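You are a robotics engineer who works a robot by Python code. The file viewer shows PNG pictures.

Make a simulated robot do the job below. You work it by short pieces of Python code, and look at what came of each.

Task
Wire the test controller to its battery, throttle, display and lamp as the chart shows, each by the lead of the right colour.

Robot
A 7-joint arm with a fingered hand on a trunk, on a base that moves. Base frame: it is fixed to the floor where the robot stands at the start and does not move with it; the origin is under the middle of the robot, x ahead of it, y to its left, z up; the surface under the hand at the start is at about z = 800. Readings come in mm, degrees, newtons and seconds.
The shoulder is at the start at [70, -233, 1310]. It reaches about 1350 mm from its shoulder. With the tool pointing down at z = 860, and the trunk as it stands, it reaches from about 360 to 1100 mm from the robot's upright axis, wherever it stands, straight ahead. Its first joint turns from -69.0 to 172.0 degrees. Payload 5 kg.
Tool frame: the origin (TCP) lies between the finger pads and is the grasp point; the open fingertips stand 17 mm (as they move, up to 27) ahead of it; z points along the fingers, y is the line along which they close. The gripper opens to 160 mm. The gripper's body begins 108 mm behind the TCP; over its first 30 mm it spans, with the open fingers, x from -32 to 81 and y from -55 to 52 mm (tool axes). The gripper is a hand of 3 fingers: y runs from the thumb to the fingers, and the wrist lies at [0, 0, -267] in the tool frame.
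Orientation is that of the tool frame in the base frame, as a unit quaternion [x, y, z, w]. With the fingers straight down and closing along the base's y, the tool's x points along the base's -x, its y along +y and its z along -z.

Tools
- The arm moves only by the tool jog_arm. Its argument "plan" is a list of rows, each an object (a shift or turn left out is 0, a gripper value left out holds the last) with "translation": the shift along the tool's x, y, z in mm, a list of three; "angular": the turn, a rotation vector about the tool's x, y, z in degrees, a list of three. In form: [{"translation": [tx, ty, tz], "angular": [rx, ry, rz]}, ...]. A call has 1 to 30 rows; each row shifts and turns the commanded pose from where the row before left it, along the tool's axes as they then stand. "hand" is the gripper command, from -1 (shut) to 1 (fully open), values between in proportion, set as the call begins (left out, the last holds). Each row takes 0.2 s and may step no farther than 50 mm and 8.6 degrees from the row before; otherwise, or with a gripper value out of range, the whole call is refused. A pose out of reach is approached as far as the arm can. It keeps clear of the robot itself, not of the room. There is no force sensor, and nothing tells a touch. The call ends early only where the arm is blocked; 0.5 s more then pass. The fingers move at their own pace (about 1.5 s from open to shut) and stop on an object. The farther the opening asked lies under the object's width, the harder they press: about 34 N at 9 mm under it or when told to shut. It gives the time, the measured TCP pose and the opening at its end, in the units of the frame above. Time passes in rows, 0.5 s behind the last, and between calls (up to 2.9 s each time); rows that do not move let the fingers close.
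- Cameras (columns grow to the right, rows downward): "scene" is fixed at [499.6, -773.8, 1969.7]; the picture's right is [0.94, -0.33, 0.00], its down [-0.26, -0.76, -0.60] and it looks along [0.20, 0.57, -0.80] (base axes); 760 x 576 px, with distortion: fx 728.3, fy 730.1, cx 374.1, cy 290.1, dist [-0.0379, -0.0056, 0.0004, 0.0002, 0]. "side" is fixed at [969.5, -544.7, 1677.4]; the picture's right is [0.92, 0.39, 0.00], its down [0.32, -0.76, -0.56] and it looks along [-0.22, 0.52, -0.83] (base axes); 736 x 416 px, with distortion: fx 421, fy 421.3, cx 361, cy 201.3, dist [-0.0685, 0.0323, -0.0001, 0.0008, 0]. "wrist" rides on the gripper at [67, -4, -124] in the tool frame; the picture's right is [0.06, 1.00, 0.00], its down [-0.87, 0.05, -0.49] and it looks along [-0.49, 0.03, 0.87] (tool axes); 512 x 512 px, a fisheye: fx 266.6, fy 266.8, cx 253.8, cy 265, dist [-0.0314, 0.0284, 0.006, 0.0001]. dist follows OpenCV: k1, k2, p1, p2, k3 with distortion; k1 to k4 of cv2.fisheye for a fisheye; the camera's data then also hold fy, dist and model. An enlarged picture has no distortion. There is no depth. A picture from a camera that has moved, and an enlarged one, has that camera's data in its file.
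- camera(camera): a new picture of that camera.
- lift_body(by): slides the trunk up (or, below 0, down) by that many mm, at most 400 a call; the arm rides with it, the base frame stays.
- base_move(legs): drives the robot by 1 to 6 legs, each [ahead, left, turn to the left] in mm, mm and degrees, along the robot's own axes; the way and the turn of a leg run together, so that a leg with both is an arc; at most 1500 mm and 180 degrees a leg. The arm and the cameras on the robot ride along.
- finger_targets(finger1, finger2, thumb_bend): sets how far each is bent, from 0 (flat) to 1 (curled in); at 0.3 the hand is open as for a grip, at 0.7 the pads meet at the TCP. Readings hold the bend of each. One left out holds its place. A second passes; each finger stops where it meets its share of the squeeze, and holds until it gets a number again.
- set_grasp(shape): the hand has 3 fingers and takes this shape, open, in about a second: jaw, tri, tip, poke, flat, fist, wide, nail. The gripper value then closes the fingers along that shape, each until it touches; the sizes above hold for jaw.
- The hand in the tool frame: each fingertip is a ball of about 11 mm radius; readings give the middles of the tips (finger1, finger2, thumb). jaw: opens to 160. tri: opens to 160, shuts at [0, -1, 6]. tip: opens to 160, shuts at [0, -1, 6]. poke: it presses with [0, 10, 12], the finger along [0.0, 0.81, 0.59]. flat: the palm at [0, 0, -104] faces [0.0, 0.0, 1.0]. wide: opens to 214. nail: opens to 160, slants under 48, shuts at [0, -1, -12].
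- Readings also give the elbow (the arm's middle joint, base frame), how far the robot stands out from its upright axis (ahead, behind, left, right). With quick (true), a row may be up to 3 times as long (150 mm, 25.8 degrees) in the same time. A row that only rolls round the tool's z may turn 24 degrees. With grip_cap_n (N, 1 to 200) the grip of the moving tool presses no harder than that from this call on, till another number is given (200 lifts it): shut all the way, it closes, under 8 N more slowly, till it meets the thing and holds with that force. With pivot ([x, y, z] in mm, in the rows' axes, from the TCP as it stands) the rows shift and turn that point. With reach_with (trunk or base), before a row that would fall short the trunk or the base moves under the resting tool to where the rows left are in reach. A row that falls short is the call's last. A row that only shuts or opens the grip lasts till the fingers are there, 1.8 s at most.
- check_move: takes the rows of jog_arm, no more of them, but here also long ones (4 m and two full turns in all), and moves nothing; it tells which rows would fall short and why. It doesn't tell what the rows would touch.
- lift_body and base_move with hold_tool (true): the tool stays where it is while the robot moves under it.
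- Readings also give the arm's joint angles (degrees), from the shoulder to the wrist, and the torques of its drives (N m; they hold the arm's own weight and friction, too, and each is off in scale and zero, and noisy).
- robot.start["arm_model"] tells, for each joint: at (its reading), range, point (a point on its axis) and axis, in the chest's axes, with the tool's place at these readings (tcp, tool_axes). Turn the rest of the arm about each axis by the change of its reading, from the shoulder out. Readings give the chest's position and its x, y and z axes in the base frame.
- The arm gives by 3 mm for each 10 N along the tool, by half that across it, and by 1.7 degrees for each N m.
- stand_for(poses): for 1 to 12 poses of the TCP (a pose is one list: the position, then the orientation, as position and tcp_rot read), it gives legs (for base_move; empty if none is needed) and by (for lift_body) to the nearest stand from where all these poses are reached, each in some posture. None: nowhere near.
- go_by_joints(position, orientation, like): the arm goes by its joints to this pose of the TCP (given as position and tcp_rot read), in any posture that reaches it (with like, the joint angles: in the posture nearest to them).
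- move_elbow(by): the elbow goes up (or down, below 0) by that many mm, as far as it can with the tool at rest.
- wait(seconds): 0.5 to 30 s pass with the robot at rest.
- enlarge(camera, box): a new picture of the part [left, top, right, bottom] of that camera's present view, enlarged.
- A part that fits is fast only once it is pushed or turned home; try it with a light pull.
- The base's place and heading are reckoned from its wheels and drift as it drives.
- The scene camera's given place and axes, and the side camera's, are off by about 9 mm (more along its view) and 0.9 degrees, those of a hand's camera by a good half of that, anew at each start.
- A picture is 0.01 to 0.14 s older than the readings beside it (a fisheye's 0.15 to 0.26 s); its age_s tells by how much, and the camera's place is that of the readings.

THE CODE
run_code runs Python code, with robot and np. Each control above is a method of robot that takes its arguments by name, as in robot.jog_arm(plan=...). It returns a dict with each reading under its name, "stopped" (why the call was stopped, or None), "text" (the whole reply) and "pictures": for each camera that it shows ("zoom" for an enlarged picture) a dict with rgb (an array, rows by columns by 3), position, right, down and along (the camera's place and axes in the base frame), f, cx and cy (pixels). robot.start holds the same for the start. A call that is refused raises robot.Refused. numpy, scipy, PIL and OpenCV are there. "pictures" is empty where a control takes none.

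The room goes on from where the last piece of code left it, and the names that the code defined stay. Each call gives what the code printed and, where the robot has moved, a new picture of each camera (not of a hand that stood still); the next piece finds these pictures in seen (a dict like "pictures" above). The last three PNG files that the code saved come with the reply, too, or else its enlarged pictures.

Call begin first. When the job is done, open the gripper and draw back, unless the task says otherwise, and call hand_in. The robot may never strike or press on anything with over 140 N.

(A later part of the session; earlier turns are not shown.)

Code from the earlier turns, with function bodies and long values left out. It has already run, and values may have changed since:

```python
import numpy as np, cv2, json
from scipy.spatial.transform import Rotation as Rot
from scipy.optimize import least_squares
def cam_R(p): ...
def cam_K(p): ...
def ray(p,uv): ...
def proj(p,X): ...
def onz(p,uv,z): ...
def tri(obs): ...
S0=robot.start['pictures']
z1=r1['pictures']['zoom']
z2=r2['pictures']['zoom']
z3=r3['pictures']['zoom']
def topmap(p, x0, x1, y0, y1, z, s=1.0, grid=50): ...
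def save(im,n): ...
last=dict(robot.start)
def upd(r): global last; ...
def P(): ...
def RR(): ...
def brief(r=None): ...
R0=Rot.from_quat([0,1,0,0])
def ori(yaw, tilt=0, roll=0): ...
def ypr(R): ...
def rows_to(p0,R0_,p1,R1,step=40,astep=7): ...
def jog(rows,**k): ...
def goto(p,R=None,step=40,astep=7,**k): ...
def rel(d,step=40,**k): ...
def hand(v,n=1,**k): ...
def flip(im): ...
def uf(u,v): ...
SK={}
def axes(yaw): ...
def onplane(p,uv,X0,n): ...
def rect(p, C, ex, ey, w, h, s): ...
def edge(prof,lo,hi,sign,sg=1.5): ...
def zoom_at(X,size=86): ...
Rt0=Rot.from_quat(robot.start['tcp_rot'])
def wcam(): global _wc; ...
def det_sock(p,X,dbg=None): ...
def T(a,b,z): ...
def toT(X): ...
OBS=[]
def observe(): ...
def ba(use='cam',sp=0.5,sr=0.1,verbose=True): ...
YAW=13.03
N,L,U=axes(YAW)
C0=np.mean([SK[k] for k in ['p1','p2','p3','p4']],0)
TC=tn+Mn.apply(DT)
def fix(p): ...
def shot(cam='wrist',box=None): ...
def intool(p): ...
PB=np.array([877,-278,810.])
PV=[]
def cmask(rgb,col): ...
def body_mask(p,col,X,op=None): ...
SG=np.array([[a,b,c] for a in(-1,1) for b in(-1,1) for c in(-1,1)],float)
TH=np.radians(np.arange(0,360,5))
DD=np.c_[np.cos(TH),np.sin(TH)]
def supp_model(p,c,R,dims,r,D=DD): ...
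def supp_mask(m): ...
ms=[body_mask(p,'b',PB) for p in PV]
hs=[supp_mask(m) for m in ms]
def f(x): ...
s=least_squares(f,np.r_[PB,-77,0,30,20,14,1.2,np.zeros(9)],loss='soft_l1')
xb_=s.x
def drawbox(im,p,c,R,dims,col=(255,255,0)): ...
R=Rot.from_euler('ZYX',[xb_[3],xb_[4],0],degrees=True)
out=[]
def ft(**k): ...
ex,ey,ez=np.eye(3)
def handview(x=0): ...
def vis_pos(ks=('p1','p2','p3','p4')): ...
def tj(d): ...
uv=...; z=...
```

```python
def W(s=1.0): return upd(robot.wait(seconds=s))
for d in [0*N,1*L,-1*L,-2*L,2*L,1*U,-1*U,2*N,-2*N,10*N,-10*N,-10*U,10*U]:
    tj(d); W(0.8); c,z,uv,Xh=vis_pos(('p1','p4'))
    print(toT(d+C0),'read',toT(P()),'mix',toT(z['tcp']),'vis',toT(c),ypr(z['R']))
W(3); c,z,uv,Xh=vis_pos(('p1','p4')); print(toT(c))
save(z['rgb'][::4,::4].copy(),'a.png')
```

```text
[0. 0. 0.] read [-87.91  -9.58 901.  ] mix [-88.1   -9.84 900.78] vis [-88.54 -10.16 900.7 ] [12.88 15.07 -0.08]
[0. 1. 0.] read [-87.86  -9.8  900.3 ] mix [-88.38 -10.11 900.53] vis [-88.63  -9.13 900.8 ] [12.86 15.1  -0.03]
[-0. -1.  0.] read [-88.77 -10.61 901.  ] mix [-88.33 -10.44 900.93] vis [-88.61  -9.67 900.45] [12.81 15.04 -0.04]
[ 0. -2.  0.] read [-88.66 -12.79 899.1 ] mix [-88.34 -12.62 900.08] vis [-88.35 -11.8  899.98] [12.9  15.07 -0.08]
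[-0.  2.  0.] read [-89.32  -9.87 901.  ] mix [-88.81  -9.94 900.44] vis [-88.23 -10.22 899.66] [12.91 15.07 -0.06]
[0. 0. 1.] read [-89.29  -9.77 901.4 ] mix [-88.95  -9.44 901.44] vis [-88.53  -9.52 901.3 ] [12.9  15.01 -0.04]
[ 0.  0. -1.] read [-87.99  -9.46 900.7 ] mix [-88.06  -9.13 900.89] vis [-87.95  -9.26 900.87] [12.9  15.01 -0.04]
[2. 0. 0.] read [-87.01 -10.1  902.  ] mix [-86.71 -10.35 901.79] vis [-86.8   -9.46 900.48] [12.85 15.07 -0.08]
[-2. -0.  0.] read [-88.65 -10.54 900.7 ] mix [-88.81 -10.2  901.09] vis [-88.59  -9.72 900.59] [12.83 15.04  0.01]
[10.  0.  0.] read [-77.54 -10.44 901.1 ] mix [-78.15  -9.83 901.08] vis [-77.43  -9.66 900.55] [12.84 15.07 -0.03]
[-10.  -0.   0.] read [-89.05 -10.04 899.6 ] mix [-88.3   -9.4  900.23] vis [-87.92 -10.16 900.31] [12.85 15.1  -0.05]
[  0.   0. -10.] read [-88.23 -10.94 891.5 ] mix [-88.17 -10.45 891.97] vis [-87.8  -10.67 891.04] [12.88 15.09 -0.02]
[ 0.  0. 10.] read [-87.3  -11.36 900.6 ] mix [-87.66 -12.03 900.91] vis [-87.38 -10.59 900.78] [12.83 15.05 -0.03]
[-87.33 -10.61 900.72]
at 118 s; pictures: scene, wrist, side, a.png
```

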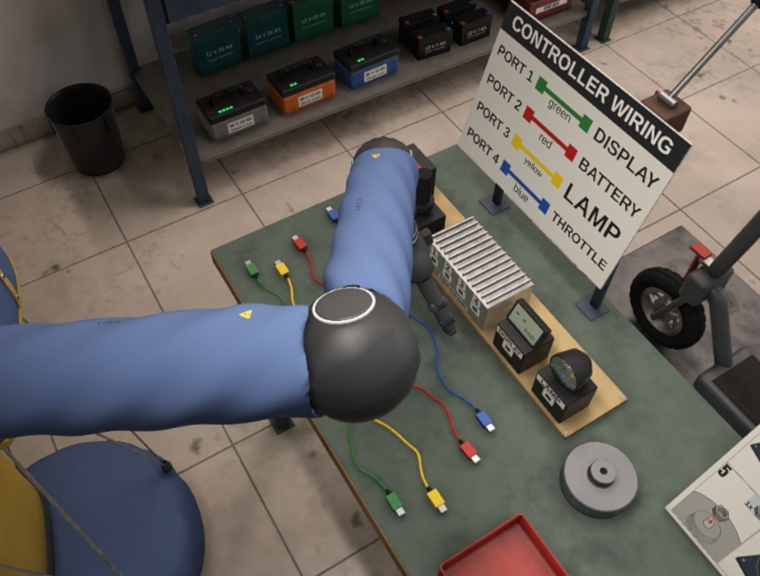

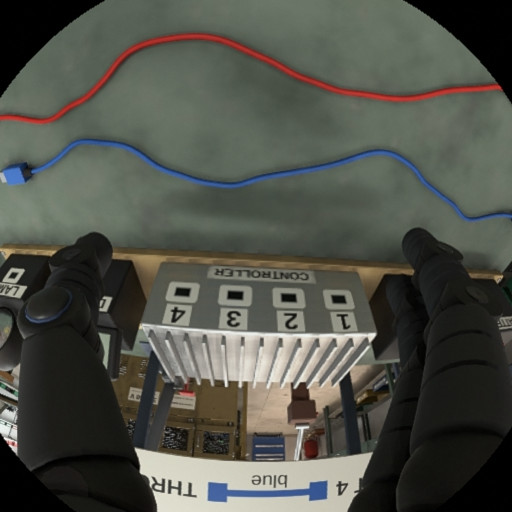

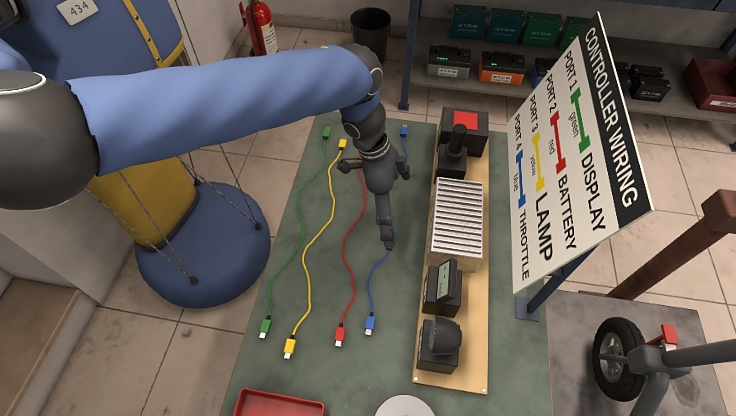

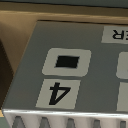

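```python
DIM=np.array([28.3,18.15,13.35]); RAD=1.9; ZP=806.3
DELTA=22.6; RHO=1.4; PINCH=np.array([-7.5,0,5.5]); BACK=7.0
def hand_R(yaw,pitch=0,roll=0): return Rot.from_euler('ZYX',[yaw,-pitch,roll+RHO],degrees=True)*Rot.from_euler('z',DELTA,degrees=True)*R0
def est():
    w=wcam(); return w['tcp'],w['R']
def go(p,R=None,step=40,astep=7,wait=0.8,**k):
    p0,Ra=est(); R=Ra if R is None else R
    r=jog(rows_to(p0,Ra,p,R,step,astep),**k)
    if wait: W(wait)
    return r
def find_plug(col,X,yaw,size=110):
    p=zoom_at(X,size); m=body_mask(p,col,X); h=supp_mask(m)
    ys,xs=np.nonzero(m); X1=onz(p,(xs.mean(),ys.mean()),ZP)
    f=lambda x: supp_model(p,np.array([x[0],x[1],ZP]),Rot.from_euler('z',x[2],degrees=True),DIM,RAD)-h
    s=least_squares(f,[X1[0],X1[1],yaw],loss='soft_l1'); c=np.array([s.x[0],s.x[1],ZP]); R=Rot.from_euler('z',s.x[2],degrees=True)
    im=p['rgb'].copy(); drawbox(im,p,c,R,DIM); drawbox(im,p,c+R.apply([14+6.5,0,0]),R,[13,12,8],(255,0,255))
    print('plug',col,c,'T',toT(c),'yaw %.1f'%s.x[2],'res %.2f'%np.abs(s.fun).mean())
    return c,s.x[2],im
def grasp_tcp(c,yaw,dz=0):
    R=hand_R(yaw); pc=c-BACK*axes(yaw)[0]; pc[2]=799.8+11+dz
    return pc-R.apply(PINCH),R
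c,yw=xb_[:3].copy(),xb_[3]
p,R=grasp_tcp(c,yw,70)
ft(finger1=0.57,finger2=0.615,thumb_bend=0.615); ft(finger1=0.57,finger2=0.615,thumb_bend=0.615)
go(p+[0,0,30],R); p,R=grasp_tcp(c,yw,25); go(p,R,step=20); brief()
c,yw,im=find_plug('b',c,yw); save(im,'a.png')
```

```text
t 125.7 pos [863.1, -261.0, 838.6] ypr [-55.28   0.18   1.39] w 55.4 bend [0.56, 0.61, 0.61] tips [[14.6, 39.9, 7.4], [-15.5, 28.6, 5.7], [-0.4, -29.8, 4.8]] stop None
plug b [ 870.87 -275.61  806.3 ] T [-103.24 -247.76  806.3 ] yaw -77.9 res 0.57
at 126 s; pictures: scene, wrist, side, a.png
```

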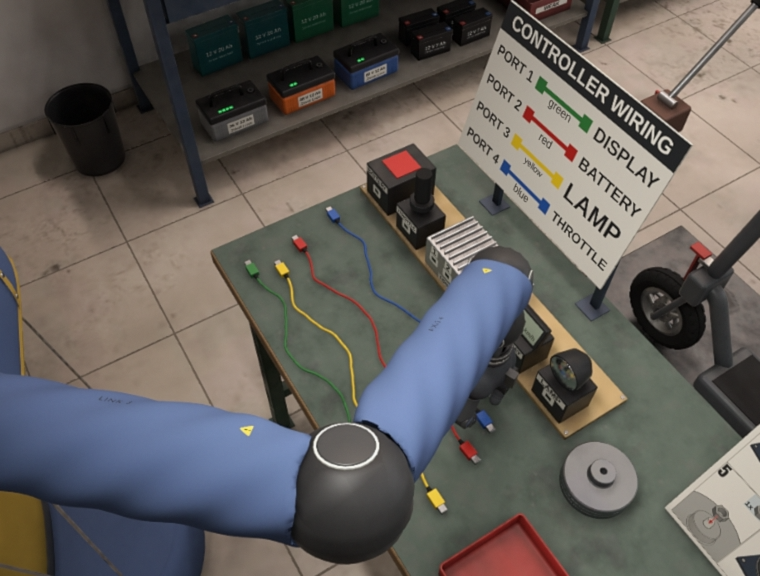

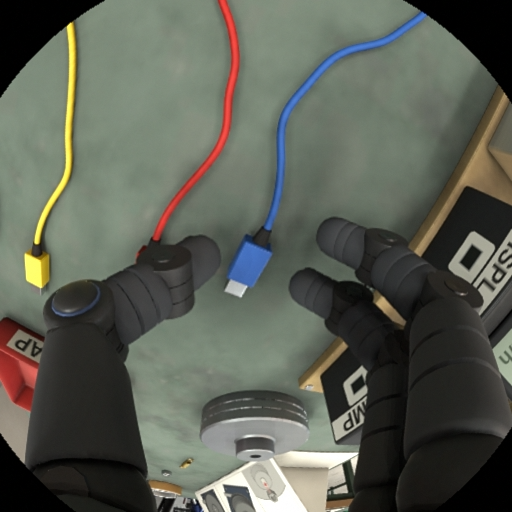

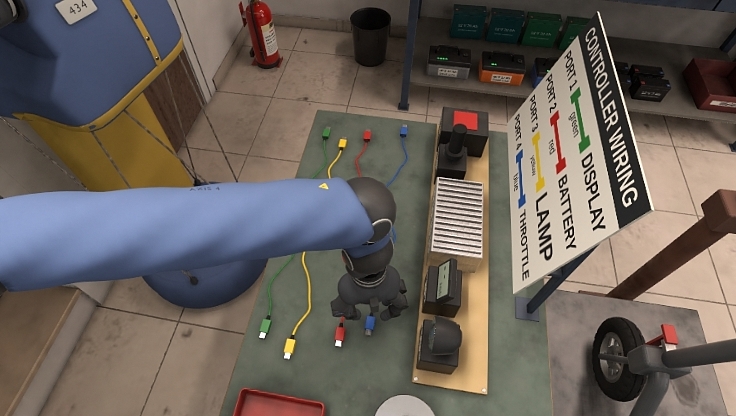

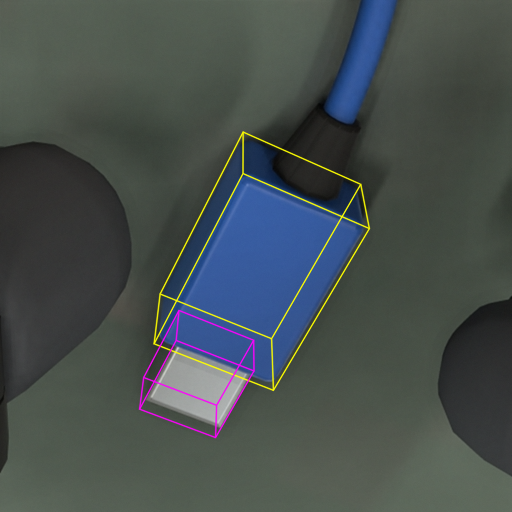

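```python
def fit_tool(col,c0,R0t,size=110,p=None,sa=(3,3,3),sp=(3,3,3)):
    # body pose in the tool frame, from one enlarged wrist picture
    if p is None:
        t,R=est(); p=zoom_at(t+R.apply(c0+R0t.apply([7,0,0])),size)
    q=intool(p); m=body_mask(q,col,c0); h=supp_mask(m)
    def f(x):
        R=R0t*Rot.from_rotvec(np.radians(x[3:])); return np.r_[(supp_model(q,c0+R0t.apply(x[:3]),R,DIM,RAD)-h)/1.0,x[:3]/np.array(sp),x[3:]/np.array(sa)]
    s=least_squares(f,np.zeros(6),loss='soft_l1'); x=s.x
    c=c0+R0t.apply(x[:3]); R=R0t*Rot.from_rotvec(np.radians(x[3:]))
    im=p['rgb'].copy(); drawbox(im,q,c,R,DIM); drawbox(im,q,c+R.apply([14+6.5,0,0]),R,[13,12,8],(255,0,255))
    return c,R,x,im,np.abs(s.fun[:72]).mean()
def w2t(c,yaw):
    t,R=est(); return R.inv().apply(c-t),R.inv()*Rot.from_euler('z',yaw,degrees=True)
p,R=grasp_tcp(c,yw,4); go(p,R,step=8); 
for i in range(4):
    ct,Rt=w2t(c,yw); c1,R1,x,im,res=fit_tool('b',ct,Rt,sa=(.1,.1,1))
    print('tcp-target',est()[0]-grasp_tcp(c,yw)[0],'plug in tool',c1,x,res,last['fingertips'],last['joint torques'][:4])
    if i<3: tj([0,0,-1.7]); W(0.8)
save(im,'a.png')
```

```text
tcp-target [ 2.09 -0.93  5.21] plug in tool [-12.87  -3.44  14.43] [0.67 0.89 0.78 0.02 0.02 0.02] 0.24811125216960178 [[14.6, 39.9, 7.4], [-15.5, 28.6, 5.7], [-0.4, -29.8, 4.8]] [61.86, -6.45, 14.55, -4.36]
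tcp-target [ 1.24 -0.19  2.55] plug in tool [-13.05  -3.98  12.96] [ 0.14 -0.25 -0.42  0.03  0.02 -0.03] 0.22768248280421322 [[14.6, 39.9, 7.4], [-15.5, 28.6, 5.7], [-0.4, -29.8, 4.8]] [61.2, -5.08, 12.85, -3.23]
tcp-target [1.33 0.   2.16] plug in tool [-13.16  -3.59  12.39] [-0.08  0.24 -0.23  0.02  0.02 -0.1 ] 0.2654579253642139 [[14.6, 39.9, 7.4], [-15.5, 28.6, 5.7], [0.5, -31.1, 3.7]] [59.3, -5.73, 10.85, -4.97]
tcp-target [ 0.87 -0.33  2.83] plug in tool [-13.31  -3.79  11.63] [ 0.34 -0.45  1.18 -0.01  0.02 -0.06] 0.2391050192294706 [[14.8, 38.8, 7.0], [-15.5, 28.6, 5.7], [0.3, -30.1, 5.0]] [55.79, -8.77, 11.68, -2.98]
at 132 s; pictures: scene, wrist, side, a.png
```

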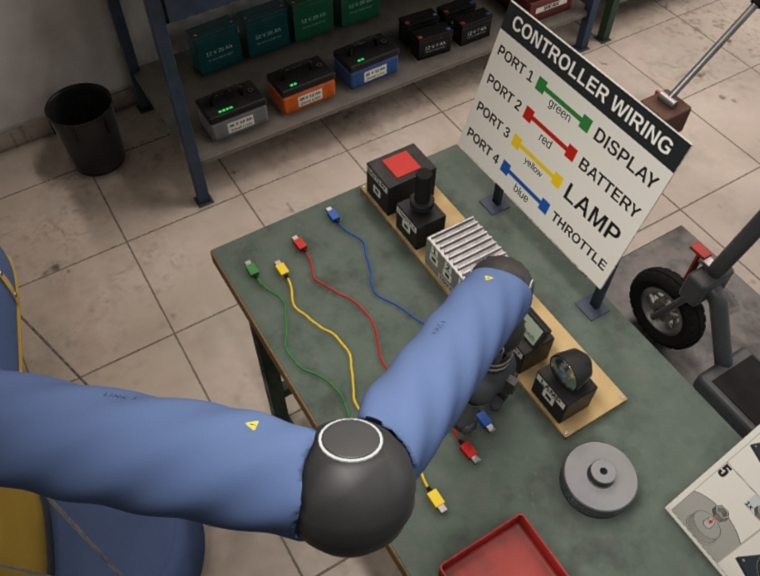

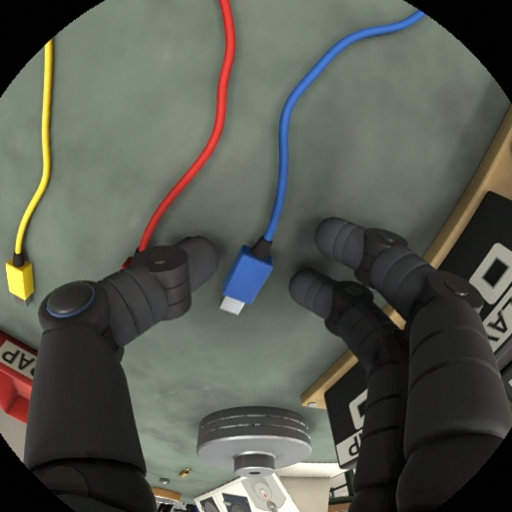

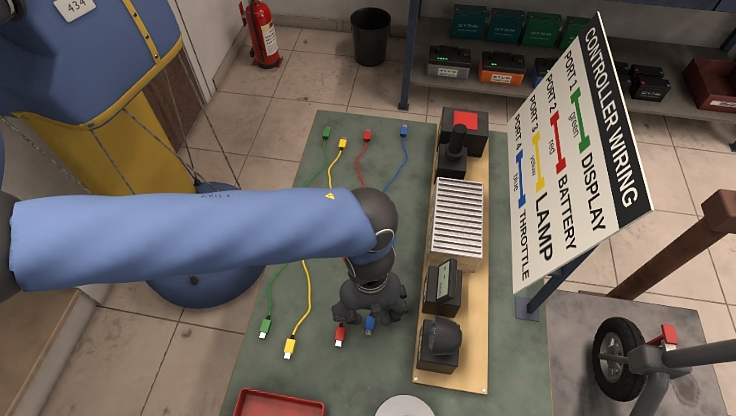

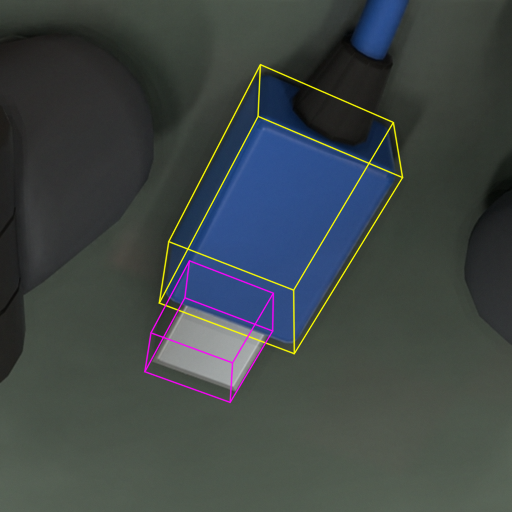

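```python
def handzoom(box=[170,185,350,365]):
    p=shot('wrist',box); q=intool(p); im=p['rgb'].copy()
    for t in last['fingertips']:
        t=np.array(t); v=t-TC; d=np.linalg.norm(v); v/=d; a=np.cross(v,[0,1,0]); a/=np.linalg.norm(a); b=np.cross(v,a)
        pts=proj(q,t+11*(np.outer(np.cos(TH),a)+np.outer(np.sin(TH),b))); cv2.polylines(im,[np.round(pts).astype(np.int32)],True,(0,255,255),1)
    return im
i0=handzoom()
tj([0,0,0.7])
ft(finger2=0.69,thumb_bend=0.69); brief(); W(1); brief(); print(last['text'])
i1=handzoom()
c2,R2,x,im,res=fit_tool('b',c1,R1); print(c2,x,res)
save(np.hstack([i0,i1,im]),'a.png')
```

```text
t 133.7 pos [866.9, -262.9, 819.1] ypr [-55.55   0.69   1.14] w 39.2 bend [0.56, 0.64, 0.67] tips [[14.8, 38.8, 7.0], [-15.5, 22.4, 7.9], [0.1, -12.1, 2.3]] stop None
t 134.8 pos [867.1, -262.8, 819.1] ypr [-55.45   0.69   1.4 ] w 39.3 bend [0.56, 0.64, 0.69] tips [[14.8, 38.8, 7.0], [-15.5, 20.9, 7.8], [-0.2, -13.7, 4.6]] stop None
clock: 134.8
position: [867.1, -262.8, 819.1]
tcp_rot: [0.465, 0.885, 0.008, 0.011]
gripper_width: 39.3
shape: fingers
bend: [0.56, 0.64, 0.69]
fingertips: [[14.8, 38.8, 7.0], [-15.5, 20.9, 7.8], [-0.2, -13.7, 4.6]]
joint angles: [96.0, 33.8, -117.5, 84.6, -65.3, 5.8, 106.5]
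joint torques: [54.23, -3.97, 8.3, -5.33, -0.38, 0.38, 0.19]
elbow: [555.9, -518.8, 1348.2]
trunk travel left (down, up): [-706.0, 234.0]
robot x, y, heading: [1.0, 2.6, -0.1]
stands out: [939.0, 280.0, 280.0, 623.0]
chest position: [6.5, -5.6, 1314.5]
chest axes: [[1.0, 0.0, -0.0048], [0.0, 1.0, 0.0036], [0.0048, -0.0036, 1.0]]
[-13.84   2.2   13.32] [-1.8   5.77 -1.59 -0.9   1.22 -2.21] 0.8775098732559
at 135 s; pictures: scene, wrist, side, a.png
```

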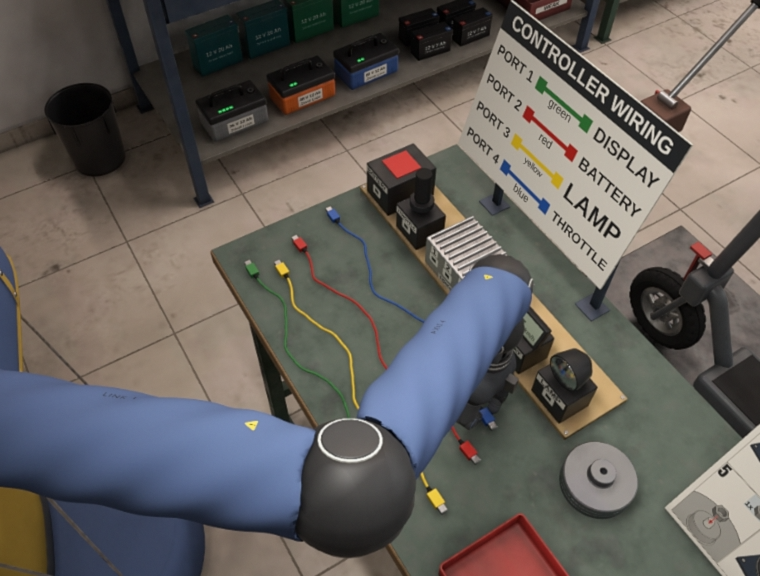

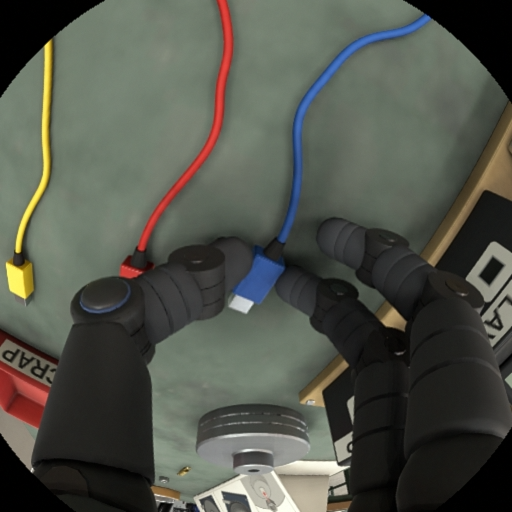

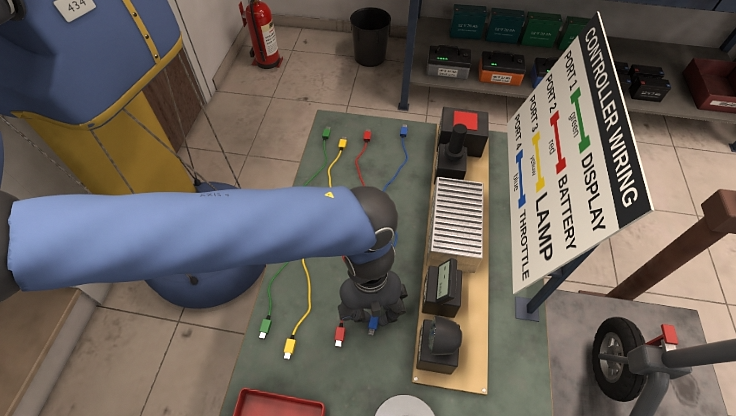

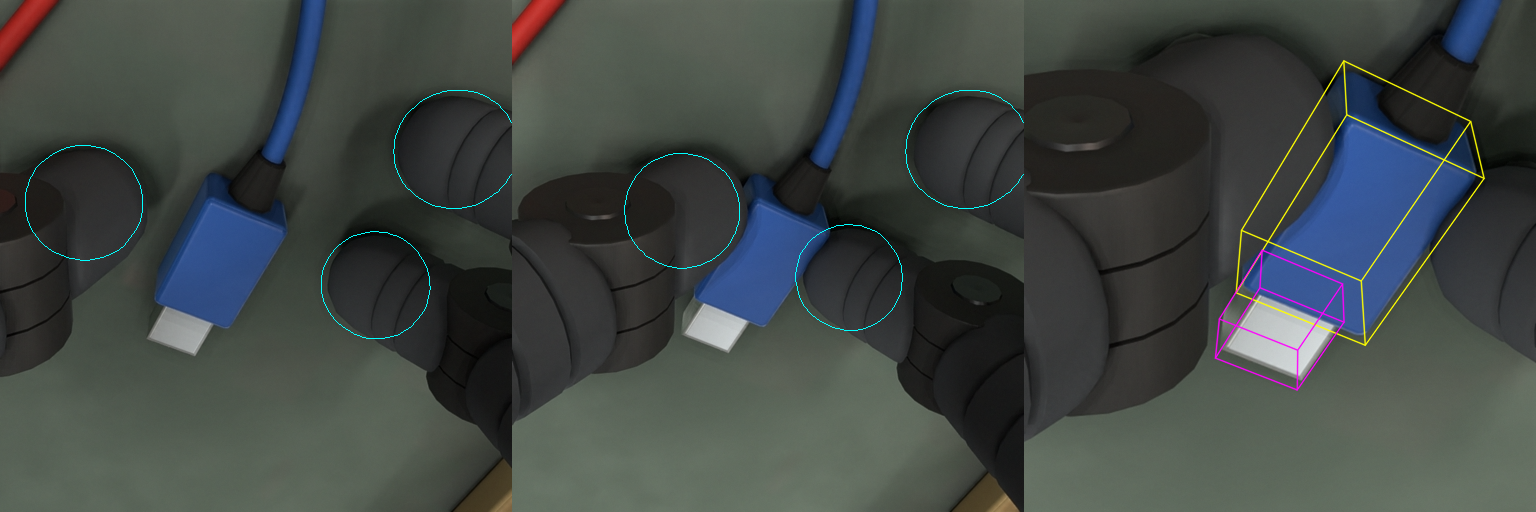

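```python
box=[200,215,310,325]
ims=[shot('wrist',box)['rgb']]
jog([{'translation':[0,0,-4],'angular':[0,0,0]}]*3); W(0.8); brief(); ims.append(shot('wrist',box)['rgb'])
jog([{'translation':[0,0,-8],'angular':[0,0,0]}]*4); W(1.5); brief(); ims.append(shot('wrist',box)['rgb'])
save(np.hstack(ims),'a.png')
uv=proj(S0['side'],P()); save(shot('side',[uv[0]-60,uv[1]-35,uv[0]+63,uv[1]+35])['rgb'],'b.png')
uv=proj(S0['scene'],P()); save(shot('scene',[uv[0]-60,uv[1]-45,uv[0]+66,uv[1]+50])['rgb'],'c.png')
```

```text
t 136.7 pos [867.0, -263.9, 828.3] ypr [-55.39   0.6    0.83] w 39.5 bend [0.56, 0.64, 0.7] tips [[14.8, 38.8, 7.0], [-15.6, 20.8, 8.7], [-0.1, -13.6, 6.6]] stop None
t 139.3 pos [864.2, -265.0, 860.6] ypr [-55.39   0.6    0.83] w 39.5 bend [0.56, 0.64, 0.7] tips [[14.8, 38.8, 7.0], [-15.6, 20.8, 8.7], [-0.1, -13.6, 6.6]] stop None
at 139 s; pictures: scene, wrist, side, a.png, b.png, c.png
```

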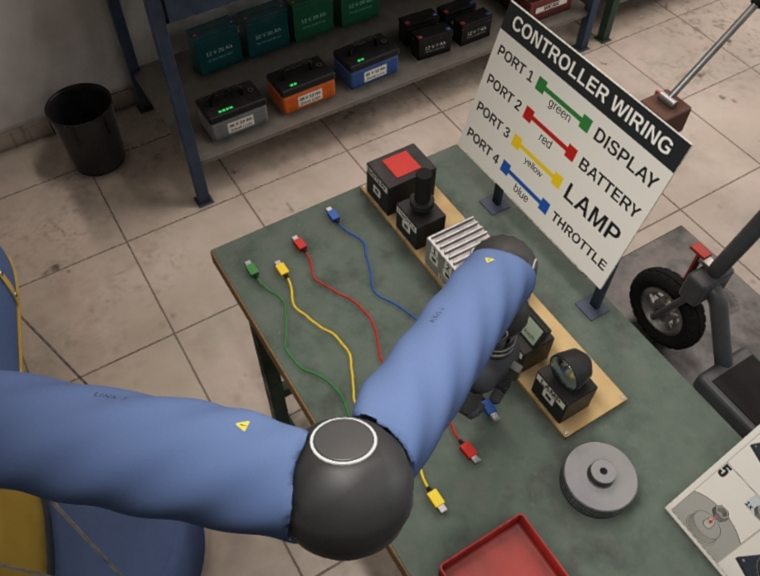

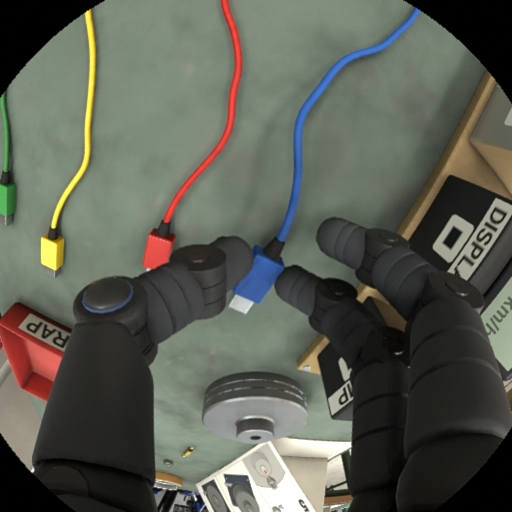

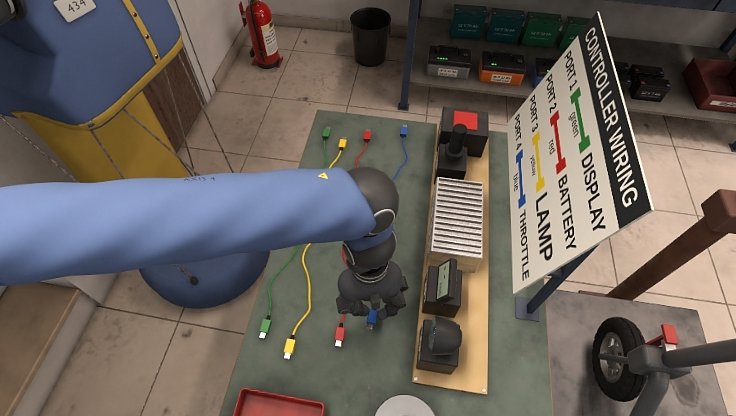

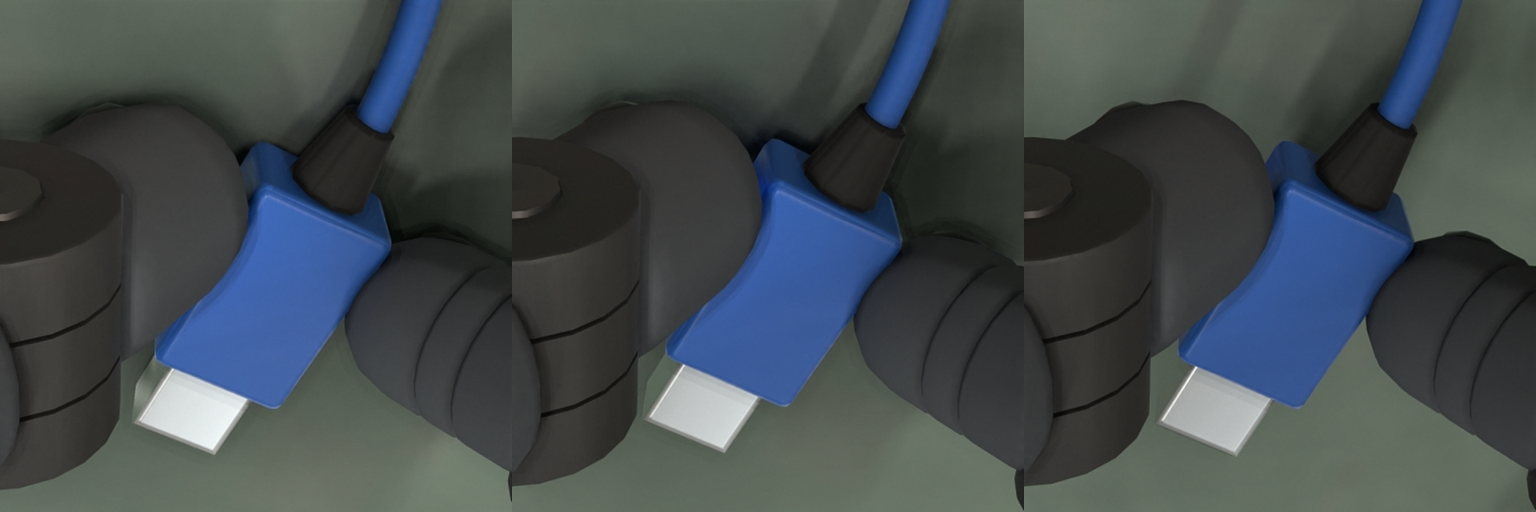

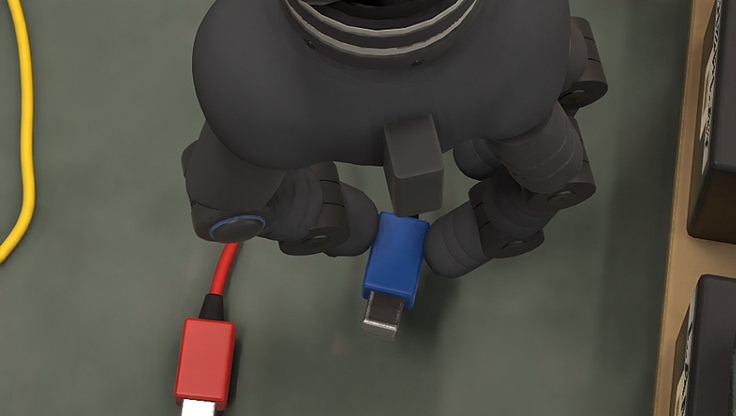

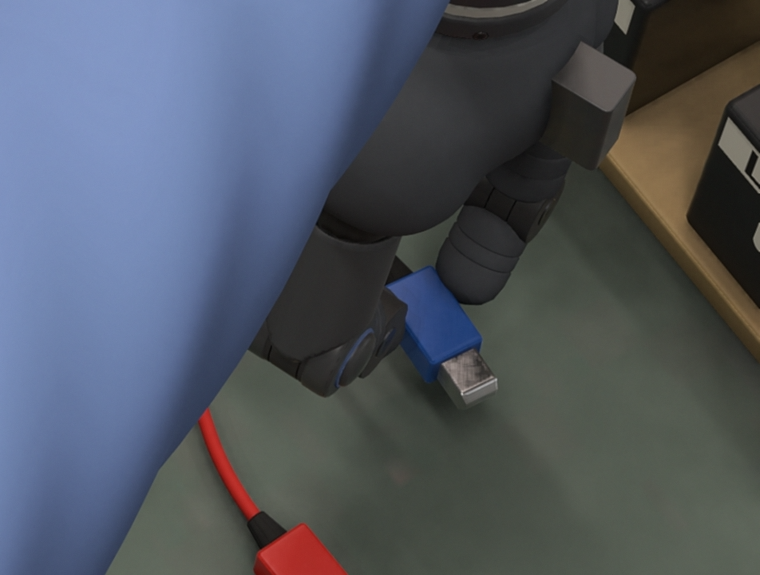

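```python
def synth(p,X,mm=60,n=240):
    # pinhole crop aimed at X out of any picture
    a=X-p['position']; d=np.linalg.norm(a); a=a/d; r=np.cross(p['down'],a); r/=np.linalg.norm(r); dn=np.cross(a,r)
    q=dict(position=np.array(p['position']),right=r,down=dn,along=a,f=n/mm*d,cx=(n-1)/2,cy=(n-1)/2)
    uu,vv=np.meshgrid(np.arange(n),np.arange(n)); D=ray(q,np.c_[uu.ravel(),vv.ravel()])
    uv=proj(p,q['position']+D*100).reshape(n,n,2).astype(np.float32)
    q['rgb']=cv2.remap(np.ascontiguousarray(p['rgb']),uv[...,0],uv[...,1],cv2.INTER_CUBIC); return q
PL={'gL':[558,178,102],'yL':[617,160,102],'rL':[670,212,102],'bL':[760,270,102],'gR':[672,-362,-78],'yR':[738,-380,-78],'rR':[822,-319,-78]}
def fit_flat(q,col,X,yaw):
    m=body_mask(q,col,X); h=supp_mask(m); ys,xs=np.nonzero(m); X1=onz(q,(xs.mean(),ys.mean()),ZP)
    f=lambda x: supp_model(q,np.array([x[0],x[1],ZP]),Rot.from_euler('z',x[2],degrees=True),DIM,RAD)+x[3]-h
    s=least_squares(f,[X1[0],X1[1],yaw,0],loss='soft_l1'); return s.x,np.abs(s.fun).mean()
wv=[]
for o in OBS:
    w=dict(o['cam']); wv.append(fix(w))
for k,v in PL.items():
    X=np.array([v[0],v[1],ZP]); rs=[]
    for w in wv:
        uv=proj(w,X)
        if np.hypot(*(uv-256))>245 or np.abs(uv-256).max()>235: continue
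        try: x,res=fit_flat(synth(w,X),k[0],X,v[2])
        except Exception as e: continue
        if res<1.0 and abs(x[3])<3: rs.append(x)
    rs=np.array(rs); print(k,len(rs),np.median(rs,0),rs.std(0)); PL[k]=np.median(rs,0)[:3]
PL['bR']=np.array([870.8,-275.4,-78.0])
```

```text
numpy/_core/fromnumeric.py:3860: RuntimeWarning: Mean of empty slice.
  return _methods._mean(a, axis=axis, dtype=dtype,
numpy/_core/_methods.py:144: RuntimeWarning: invalid value encountered in scalar divide
  ret = ret.dtype.type(ret / rcount)
numpy/_core/_methods.py:222: RuntimeWarning: Degrees of freedom <= 0 for slice
  ret = _var(a, axis=axis, dtype=dtype, out=out, ddof=ddof,
numpy/_core/_methods.py:180: RuntimeWarning: invalid value encountered in divide
  arrmean = um.true_divide(arrmean, div, out=arrmean,
numpy/_core/_methods.py:214: RuntimeWarning: invalid value encountered in scalar divide
  ret = ret.dtype.type(ret / rcount)
gL 0 nan nan
Traceback (most recent call last):
  File "code22", line 25, in <module>
    rs=np.array(rs); print(k,len(rs),np.median(rs,0),rs.std(0)); PL[k]=np.median(rs,0)[:3]
                                                                       ~~~~~~~~~~~~~~~^^^^
IndexError: invalid index to scalar variable.
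at 139 s; pictures: none, as the robot has not moved
```

```python
w0=dict(S0['wrist']); w0['tcp']=np.array(robot.start['position']); w0['R']=Rt0; wv.append(fix(w0))
z3_=dict(z3); z3_['tcp']=w0['tcp']; z3_['R']=Rt0; wv.append(fix(z3_)); wv.append(wcam())
PL={'gL':[558,178,102],'yL':[617,160,102],'rL':[670,212,102],'bL':[760,270,102],'gR':[672,-362,-78],'yR':[738,-380,-78],'rR':[822,-319,-78]}
PLn={}
for k,v in PL.items():
    X=np.array([v[0],v[1],ZP]); rs=[]
    for w in wv:
        uv=proj(w,X)
        if (w.get('model') and np.hypot(*(uv-256))>255) or np.abs(uv-256).max()>235: continue
        try: x,res=fit_flat(synth(w,X),k[0],X,v[2])
        except Exception as e: continue
        if res<1.3 and abs(x[3])<3: rs.append(np.r_[x,res])
    PLn[k]=len(rs)
    if not rs: print(k,'none'); continue
    rs=np.array(rs); print(k,len(rs),np.median(rs,0),rs.std(0)); PL[k]=np.median(rs,0)[:3]
PL['bR']=np.array([870.8,-275.4,-78.0]); PLn['bR']=4
def fzoom(cam,X,half=63):
    w=FC[cam] if 'FC' in globals() else S0[cam]; H,Wd=S0[cam]['rgb'].shape[:2]; uv=proj(w,X); hw=Wd/12+0.5; hh=H/12+0.5
    hw*=half/63; hh*=half/63
    u=np.clip(uv[0],hw,Wd-hw); v=np.clip(uv[1],hh,H-hh)
    return shot(cam,[u-hw,v-hh,u+hw,v+hh])
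FZ={'scene':[],'side':[]}
for k,v in PL.items():
    X=np.array([v[0],v[1],ZP])
    FZ['scene'].append((k,z1 if k[1]=='L' else z2))
    FZ['side'].append((k,fzoom('side',X) if k!='bR' else S0['side']))
ims=[[synth(p,np.r_[PL[k][:2],ZP],90,180)['rgb'] for k,p in FZ[c]] for c in FZ]
save(np.vstack([np.hstack(i) for i in ims]),'a.png')
```

```text
gL 3 [557.34 175.53 101.75   0.81   0.68] [0.17 0.4  0.18 0.26 0.29]
yL 2 [615.46 157.14 102.41   1.68   0.59] [0.41 0.14 0.01 0.46 0.3 ]
rL 7 [666.41 210.43 106.2    0.77   0.65] [0.59 0.56 0.47 0.53 0.23]
bL 4 [754.3  265.76 102.63  -0.88   1.01] [0.55 0.6  0.36 0.33 0.23]
gR none
yR 2 [ 737.88 -384.07  -76.34    1.34    1.01] [0.18 0.7  0.16 0.07 0.21]
rR 5 [ 821.79 -321.9   -74.53    0.02    0.64] [0.27 1.1  0.47 0.43 0.1 ]
at 139 s; pictures: a.png
```

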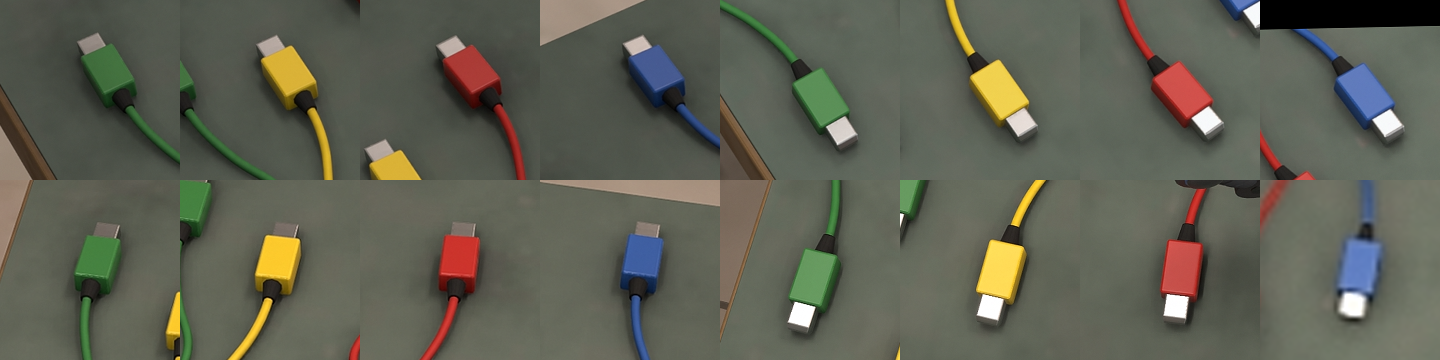

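```python
def corr(p,x):
    q=dict(p); M=(Rot.from_rotvec(np.radians(x[3:6])).as_matrix()@cam_R(p).T).T
    q.update(position=np.array(p['position'])+x[:3],right=M[0],down=M[1],along=M[2]); return q
FO={}
for cam in FZ:
    FO[cam]=[]
    for k,p in FZ[cam]:
        if k=='gR' or (cam=='side' and k=='bR'): continue
        X=np.r_[PL[k][:2],ZP]; x,res=fit_flat(synth(p,X,90,300),k[0],X,PL[k][2])
        FO[cam].append((k,X,ray(p,proj(p,np.r_[x[:2],ZP]))@cam_R(p).T))
def solve_fc(cam):
    p=S0[cam]
    def f(x):
        q=corr(p,x); r=[]
        for k,X,d in FO[cam]:
            v=(X-q['position'])@cam_R(q).T; n=np.linalg.norm(v); r+=list((v/n-d)*n/0.5)
        return np.r_[r,x[:3]/12,x[3:]/0.9]
    s=least_squares(f,np.zeros(6)); print(cam,s.x); print([(k,round(float(np.linalg.norm(e))*0.5,2)) for (k,_,_),e in zip(FO[cam],s.fun[:-6].reshape(-1,3))]); return s.x
FX={c:solve_fc(c) for c in FO}
FC={c:corr(S0[c],FX[c]) for c in FX}
_shot1=shot
def fshot(cam,X,half=63): return corr(fzoom(cam,X,half),FX[cam])
dbg=[]
for k in ['bat','thr','p1','p4','dis','lam']:
    p0=fzoom('scene',SK[k]); p=corr(p0,FX['scene']); uv,Xh,info=det_sock(p,SK[k],dbg); print(k,info)
    if info['sc']>0.8: FO['scene'].append((k,SK[k],ray(p0,uv)@cam_R(p0).T))
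FX['scene']=solve_fc('scene'); FC={c:corr(S0[c],FX[c]) for c in FX}
save(np.vstack([np.hstack(dbg[:3]),np.hstack(dbg[3:])]),'a.png')
ims=[]
for k in ['thr','p2','p4','lam']:
    p=fshot('side',SK[k]); q=synth(p,SK[k],50,350); im=q['rgb']
    for w_,h_ in [(28.1,22),(13.1,9)]:
        pts=proj(q,[SK[k]+L*a*w_/2+U*b*h_/2 for a,b in [(1,1),(1,-1),(-1,-1),(-1,1)]]); cv2.polylines(im,[np.round(pts).astype(np.int32)],True,(255,0,0),1)
    ims.append(im)
save(np.hstack(ims),'b.png')
```

```text
scene [ 2.6  11.81 -2.01 -0.51 -0.06  0.9 ]
[('gL', 0.25), ('yL', 0.43), ('rL', 0.11), ('bL', 0.69), ('yR', 0.55), ('rR', 0.25), ('bR', 0.75)]
side [-6.44  0.1  -5.2  -0.1   0.07 -0.18]
[('gL', 0.21), ('yL', 0.43), ('rL', 0.18), ('bL', 0.69), ('yR', 0.28), ('rR', 0.13)]
bat {'sc': 0.936257541179657, 'hole': array([13.16,  9.31]), 'bez': array([28.21, 22.32]), 'hc': array([ 1.26, -0.71]), 'bc': array([ 1.52, -1.04])}
thr {'sc': 0.9366801381111145, 'hole': array([13.26,  9.22]), 'bez': array([28.13, 22.26]), 'hc': array([ 1.73, -0.69]), 'bc': array([ 2.02, -1.02])}
p1 {'sc': 0.943284809589386, 'hole': array([13.27,  9.19]), 'bez': array([27.99, 22.11]), 'hc': array([ 1.41, -0.02]), 'bc': array([ 1.46, -0.14])}
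p4 {'sc': -0.04232817515730858, 'hole': array([11.14, 13.08]), 'bez': array([30.27, 24.69]), 'hc': array([-6.25, -4.86]), 'bc': array([-5.2, -4. ])}
dis {'sc': 0.30756843090057373, 'hole': array([13.99, 12.28]), 'bez': array([28.4 , 24.28]), 'hc': array([ -0.31, -11.68]), 'bc': array([-1.8 , -9.67])}
lam {'sc': 0.9427402019500732, 'hole': array([13.04,  9.09]), 'bez': array([28.19, 22.36]), 'hc': array([-0.4 ,  2.32]), 'bc': array([-0.3 ,  1.97])}
scene [-2.13 12.59 -1.09 -0.57 -0.28  0.9 ]
[('gL', 0.66), ('yL', 0.75), ('rL', 0.38), ('bL', 0.69), ('yR', 0.59), ('rR', 0.49), ('bR', 0.37), ('bat', 0.33), ('thr', 0.63), ('p1', 0.61), ('lam', 0.55)]
at 139 s; pictures: a.png, b.png
```

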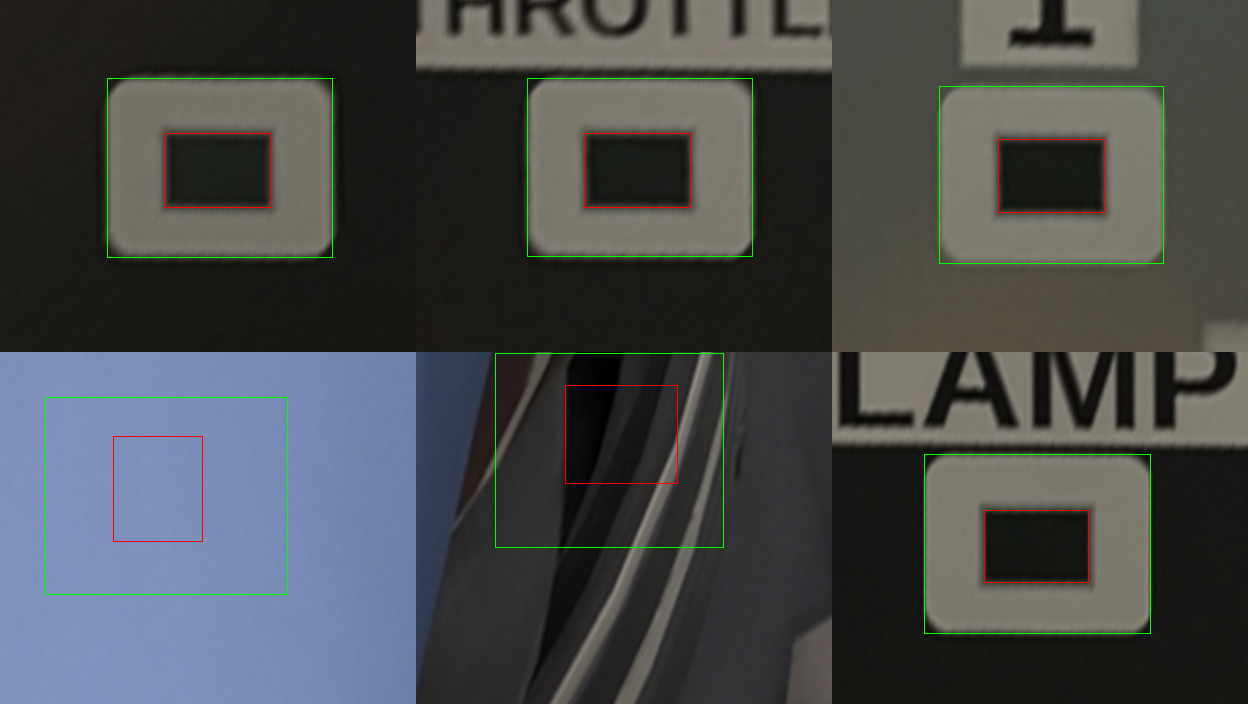

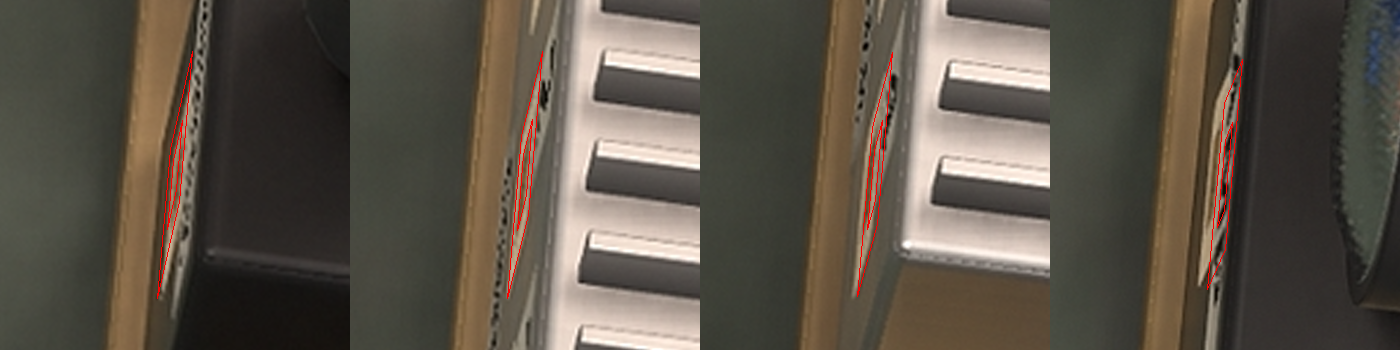

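```python
def gridim(im,w,h,s,x0=0,y0=0,st=2):
    im=im.copy()
    for x in np.arange(np.ceil((x0-w/2)/st)*st,x0+w/2,st):
        u=int((x-x0+w/2)*s); cv2.line(im,(u,0),(u,6),(255,255,0),1); cv2.putText(im,'%d'%x,(u-6,18),0,0.35,(255,255,0),1)
        for y in np.arange(np.ceil((y0-h/2)/st)*st,y0+h/2,st): cv2.circle(im,(u,int((y0+h/2-y)*s)),1,(255,0,0),-1)
    for y in np.arange(np.ceil((y0-h/2)/st)*st,y0+h/2,st):
        v=int((y0+h/2-y)*s); cv2.putText(im,'%d'%y,(2,v+4),0,0.35,(255,255,0),1)
    return im
Rb=Rot.from_euler('z',xb_[3],degrees=True); E=xb_[9:].reshape(-1,3); fx,fy,fz=Rb.as_matrix().T
a=gridim(rect(PV[0],xb_[:3]+E[0]+fx*18+fz*4,fx,fy,26,24,20),26,24,20,18,0)
b=gridim(rect(PV[1],xb_[:3]+E[1]+fx*18+fz*4,fx,fy,26,24,20),26,24,20,18,0)
c_=gridim(rect(PV[2],xb_[:3]+E[2]+fx*18-fy*6,fx,fz,26,24,20),26,24,20,18,0)
save(np.hstack([a,b,c_]),'a.png')
```

```text
at 139 s; pictures: a.png
```

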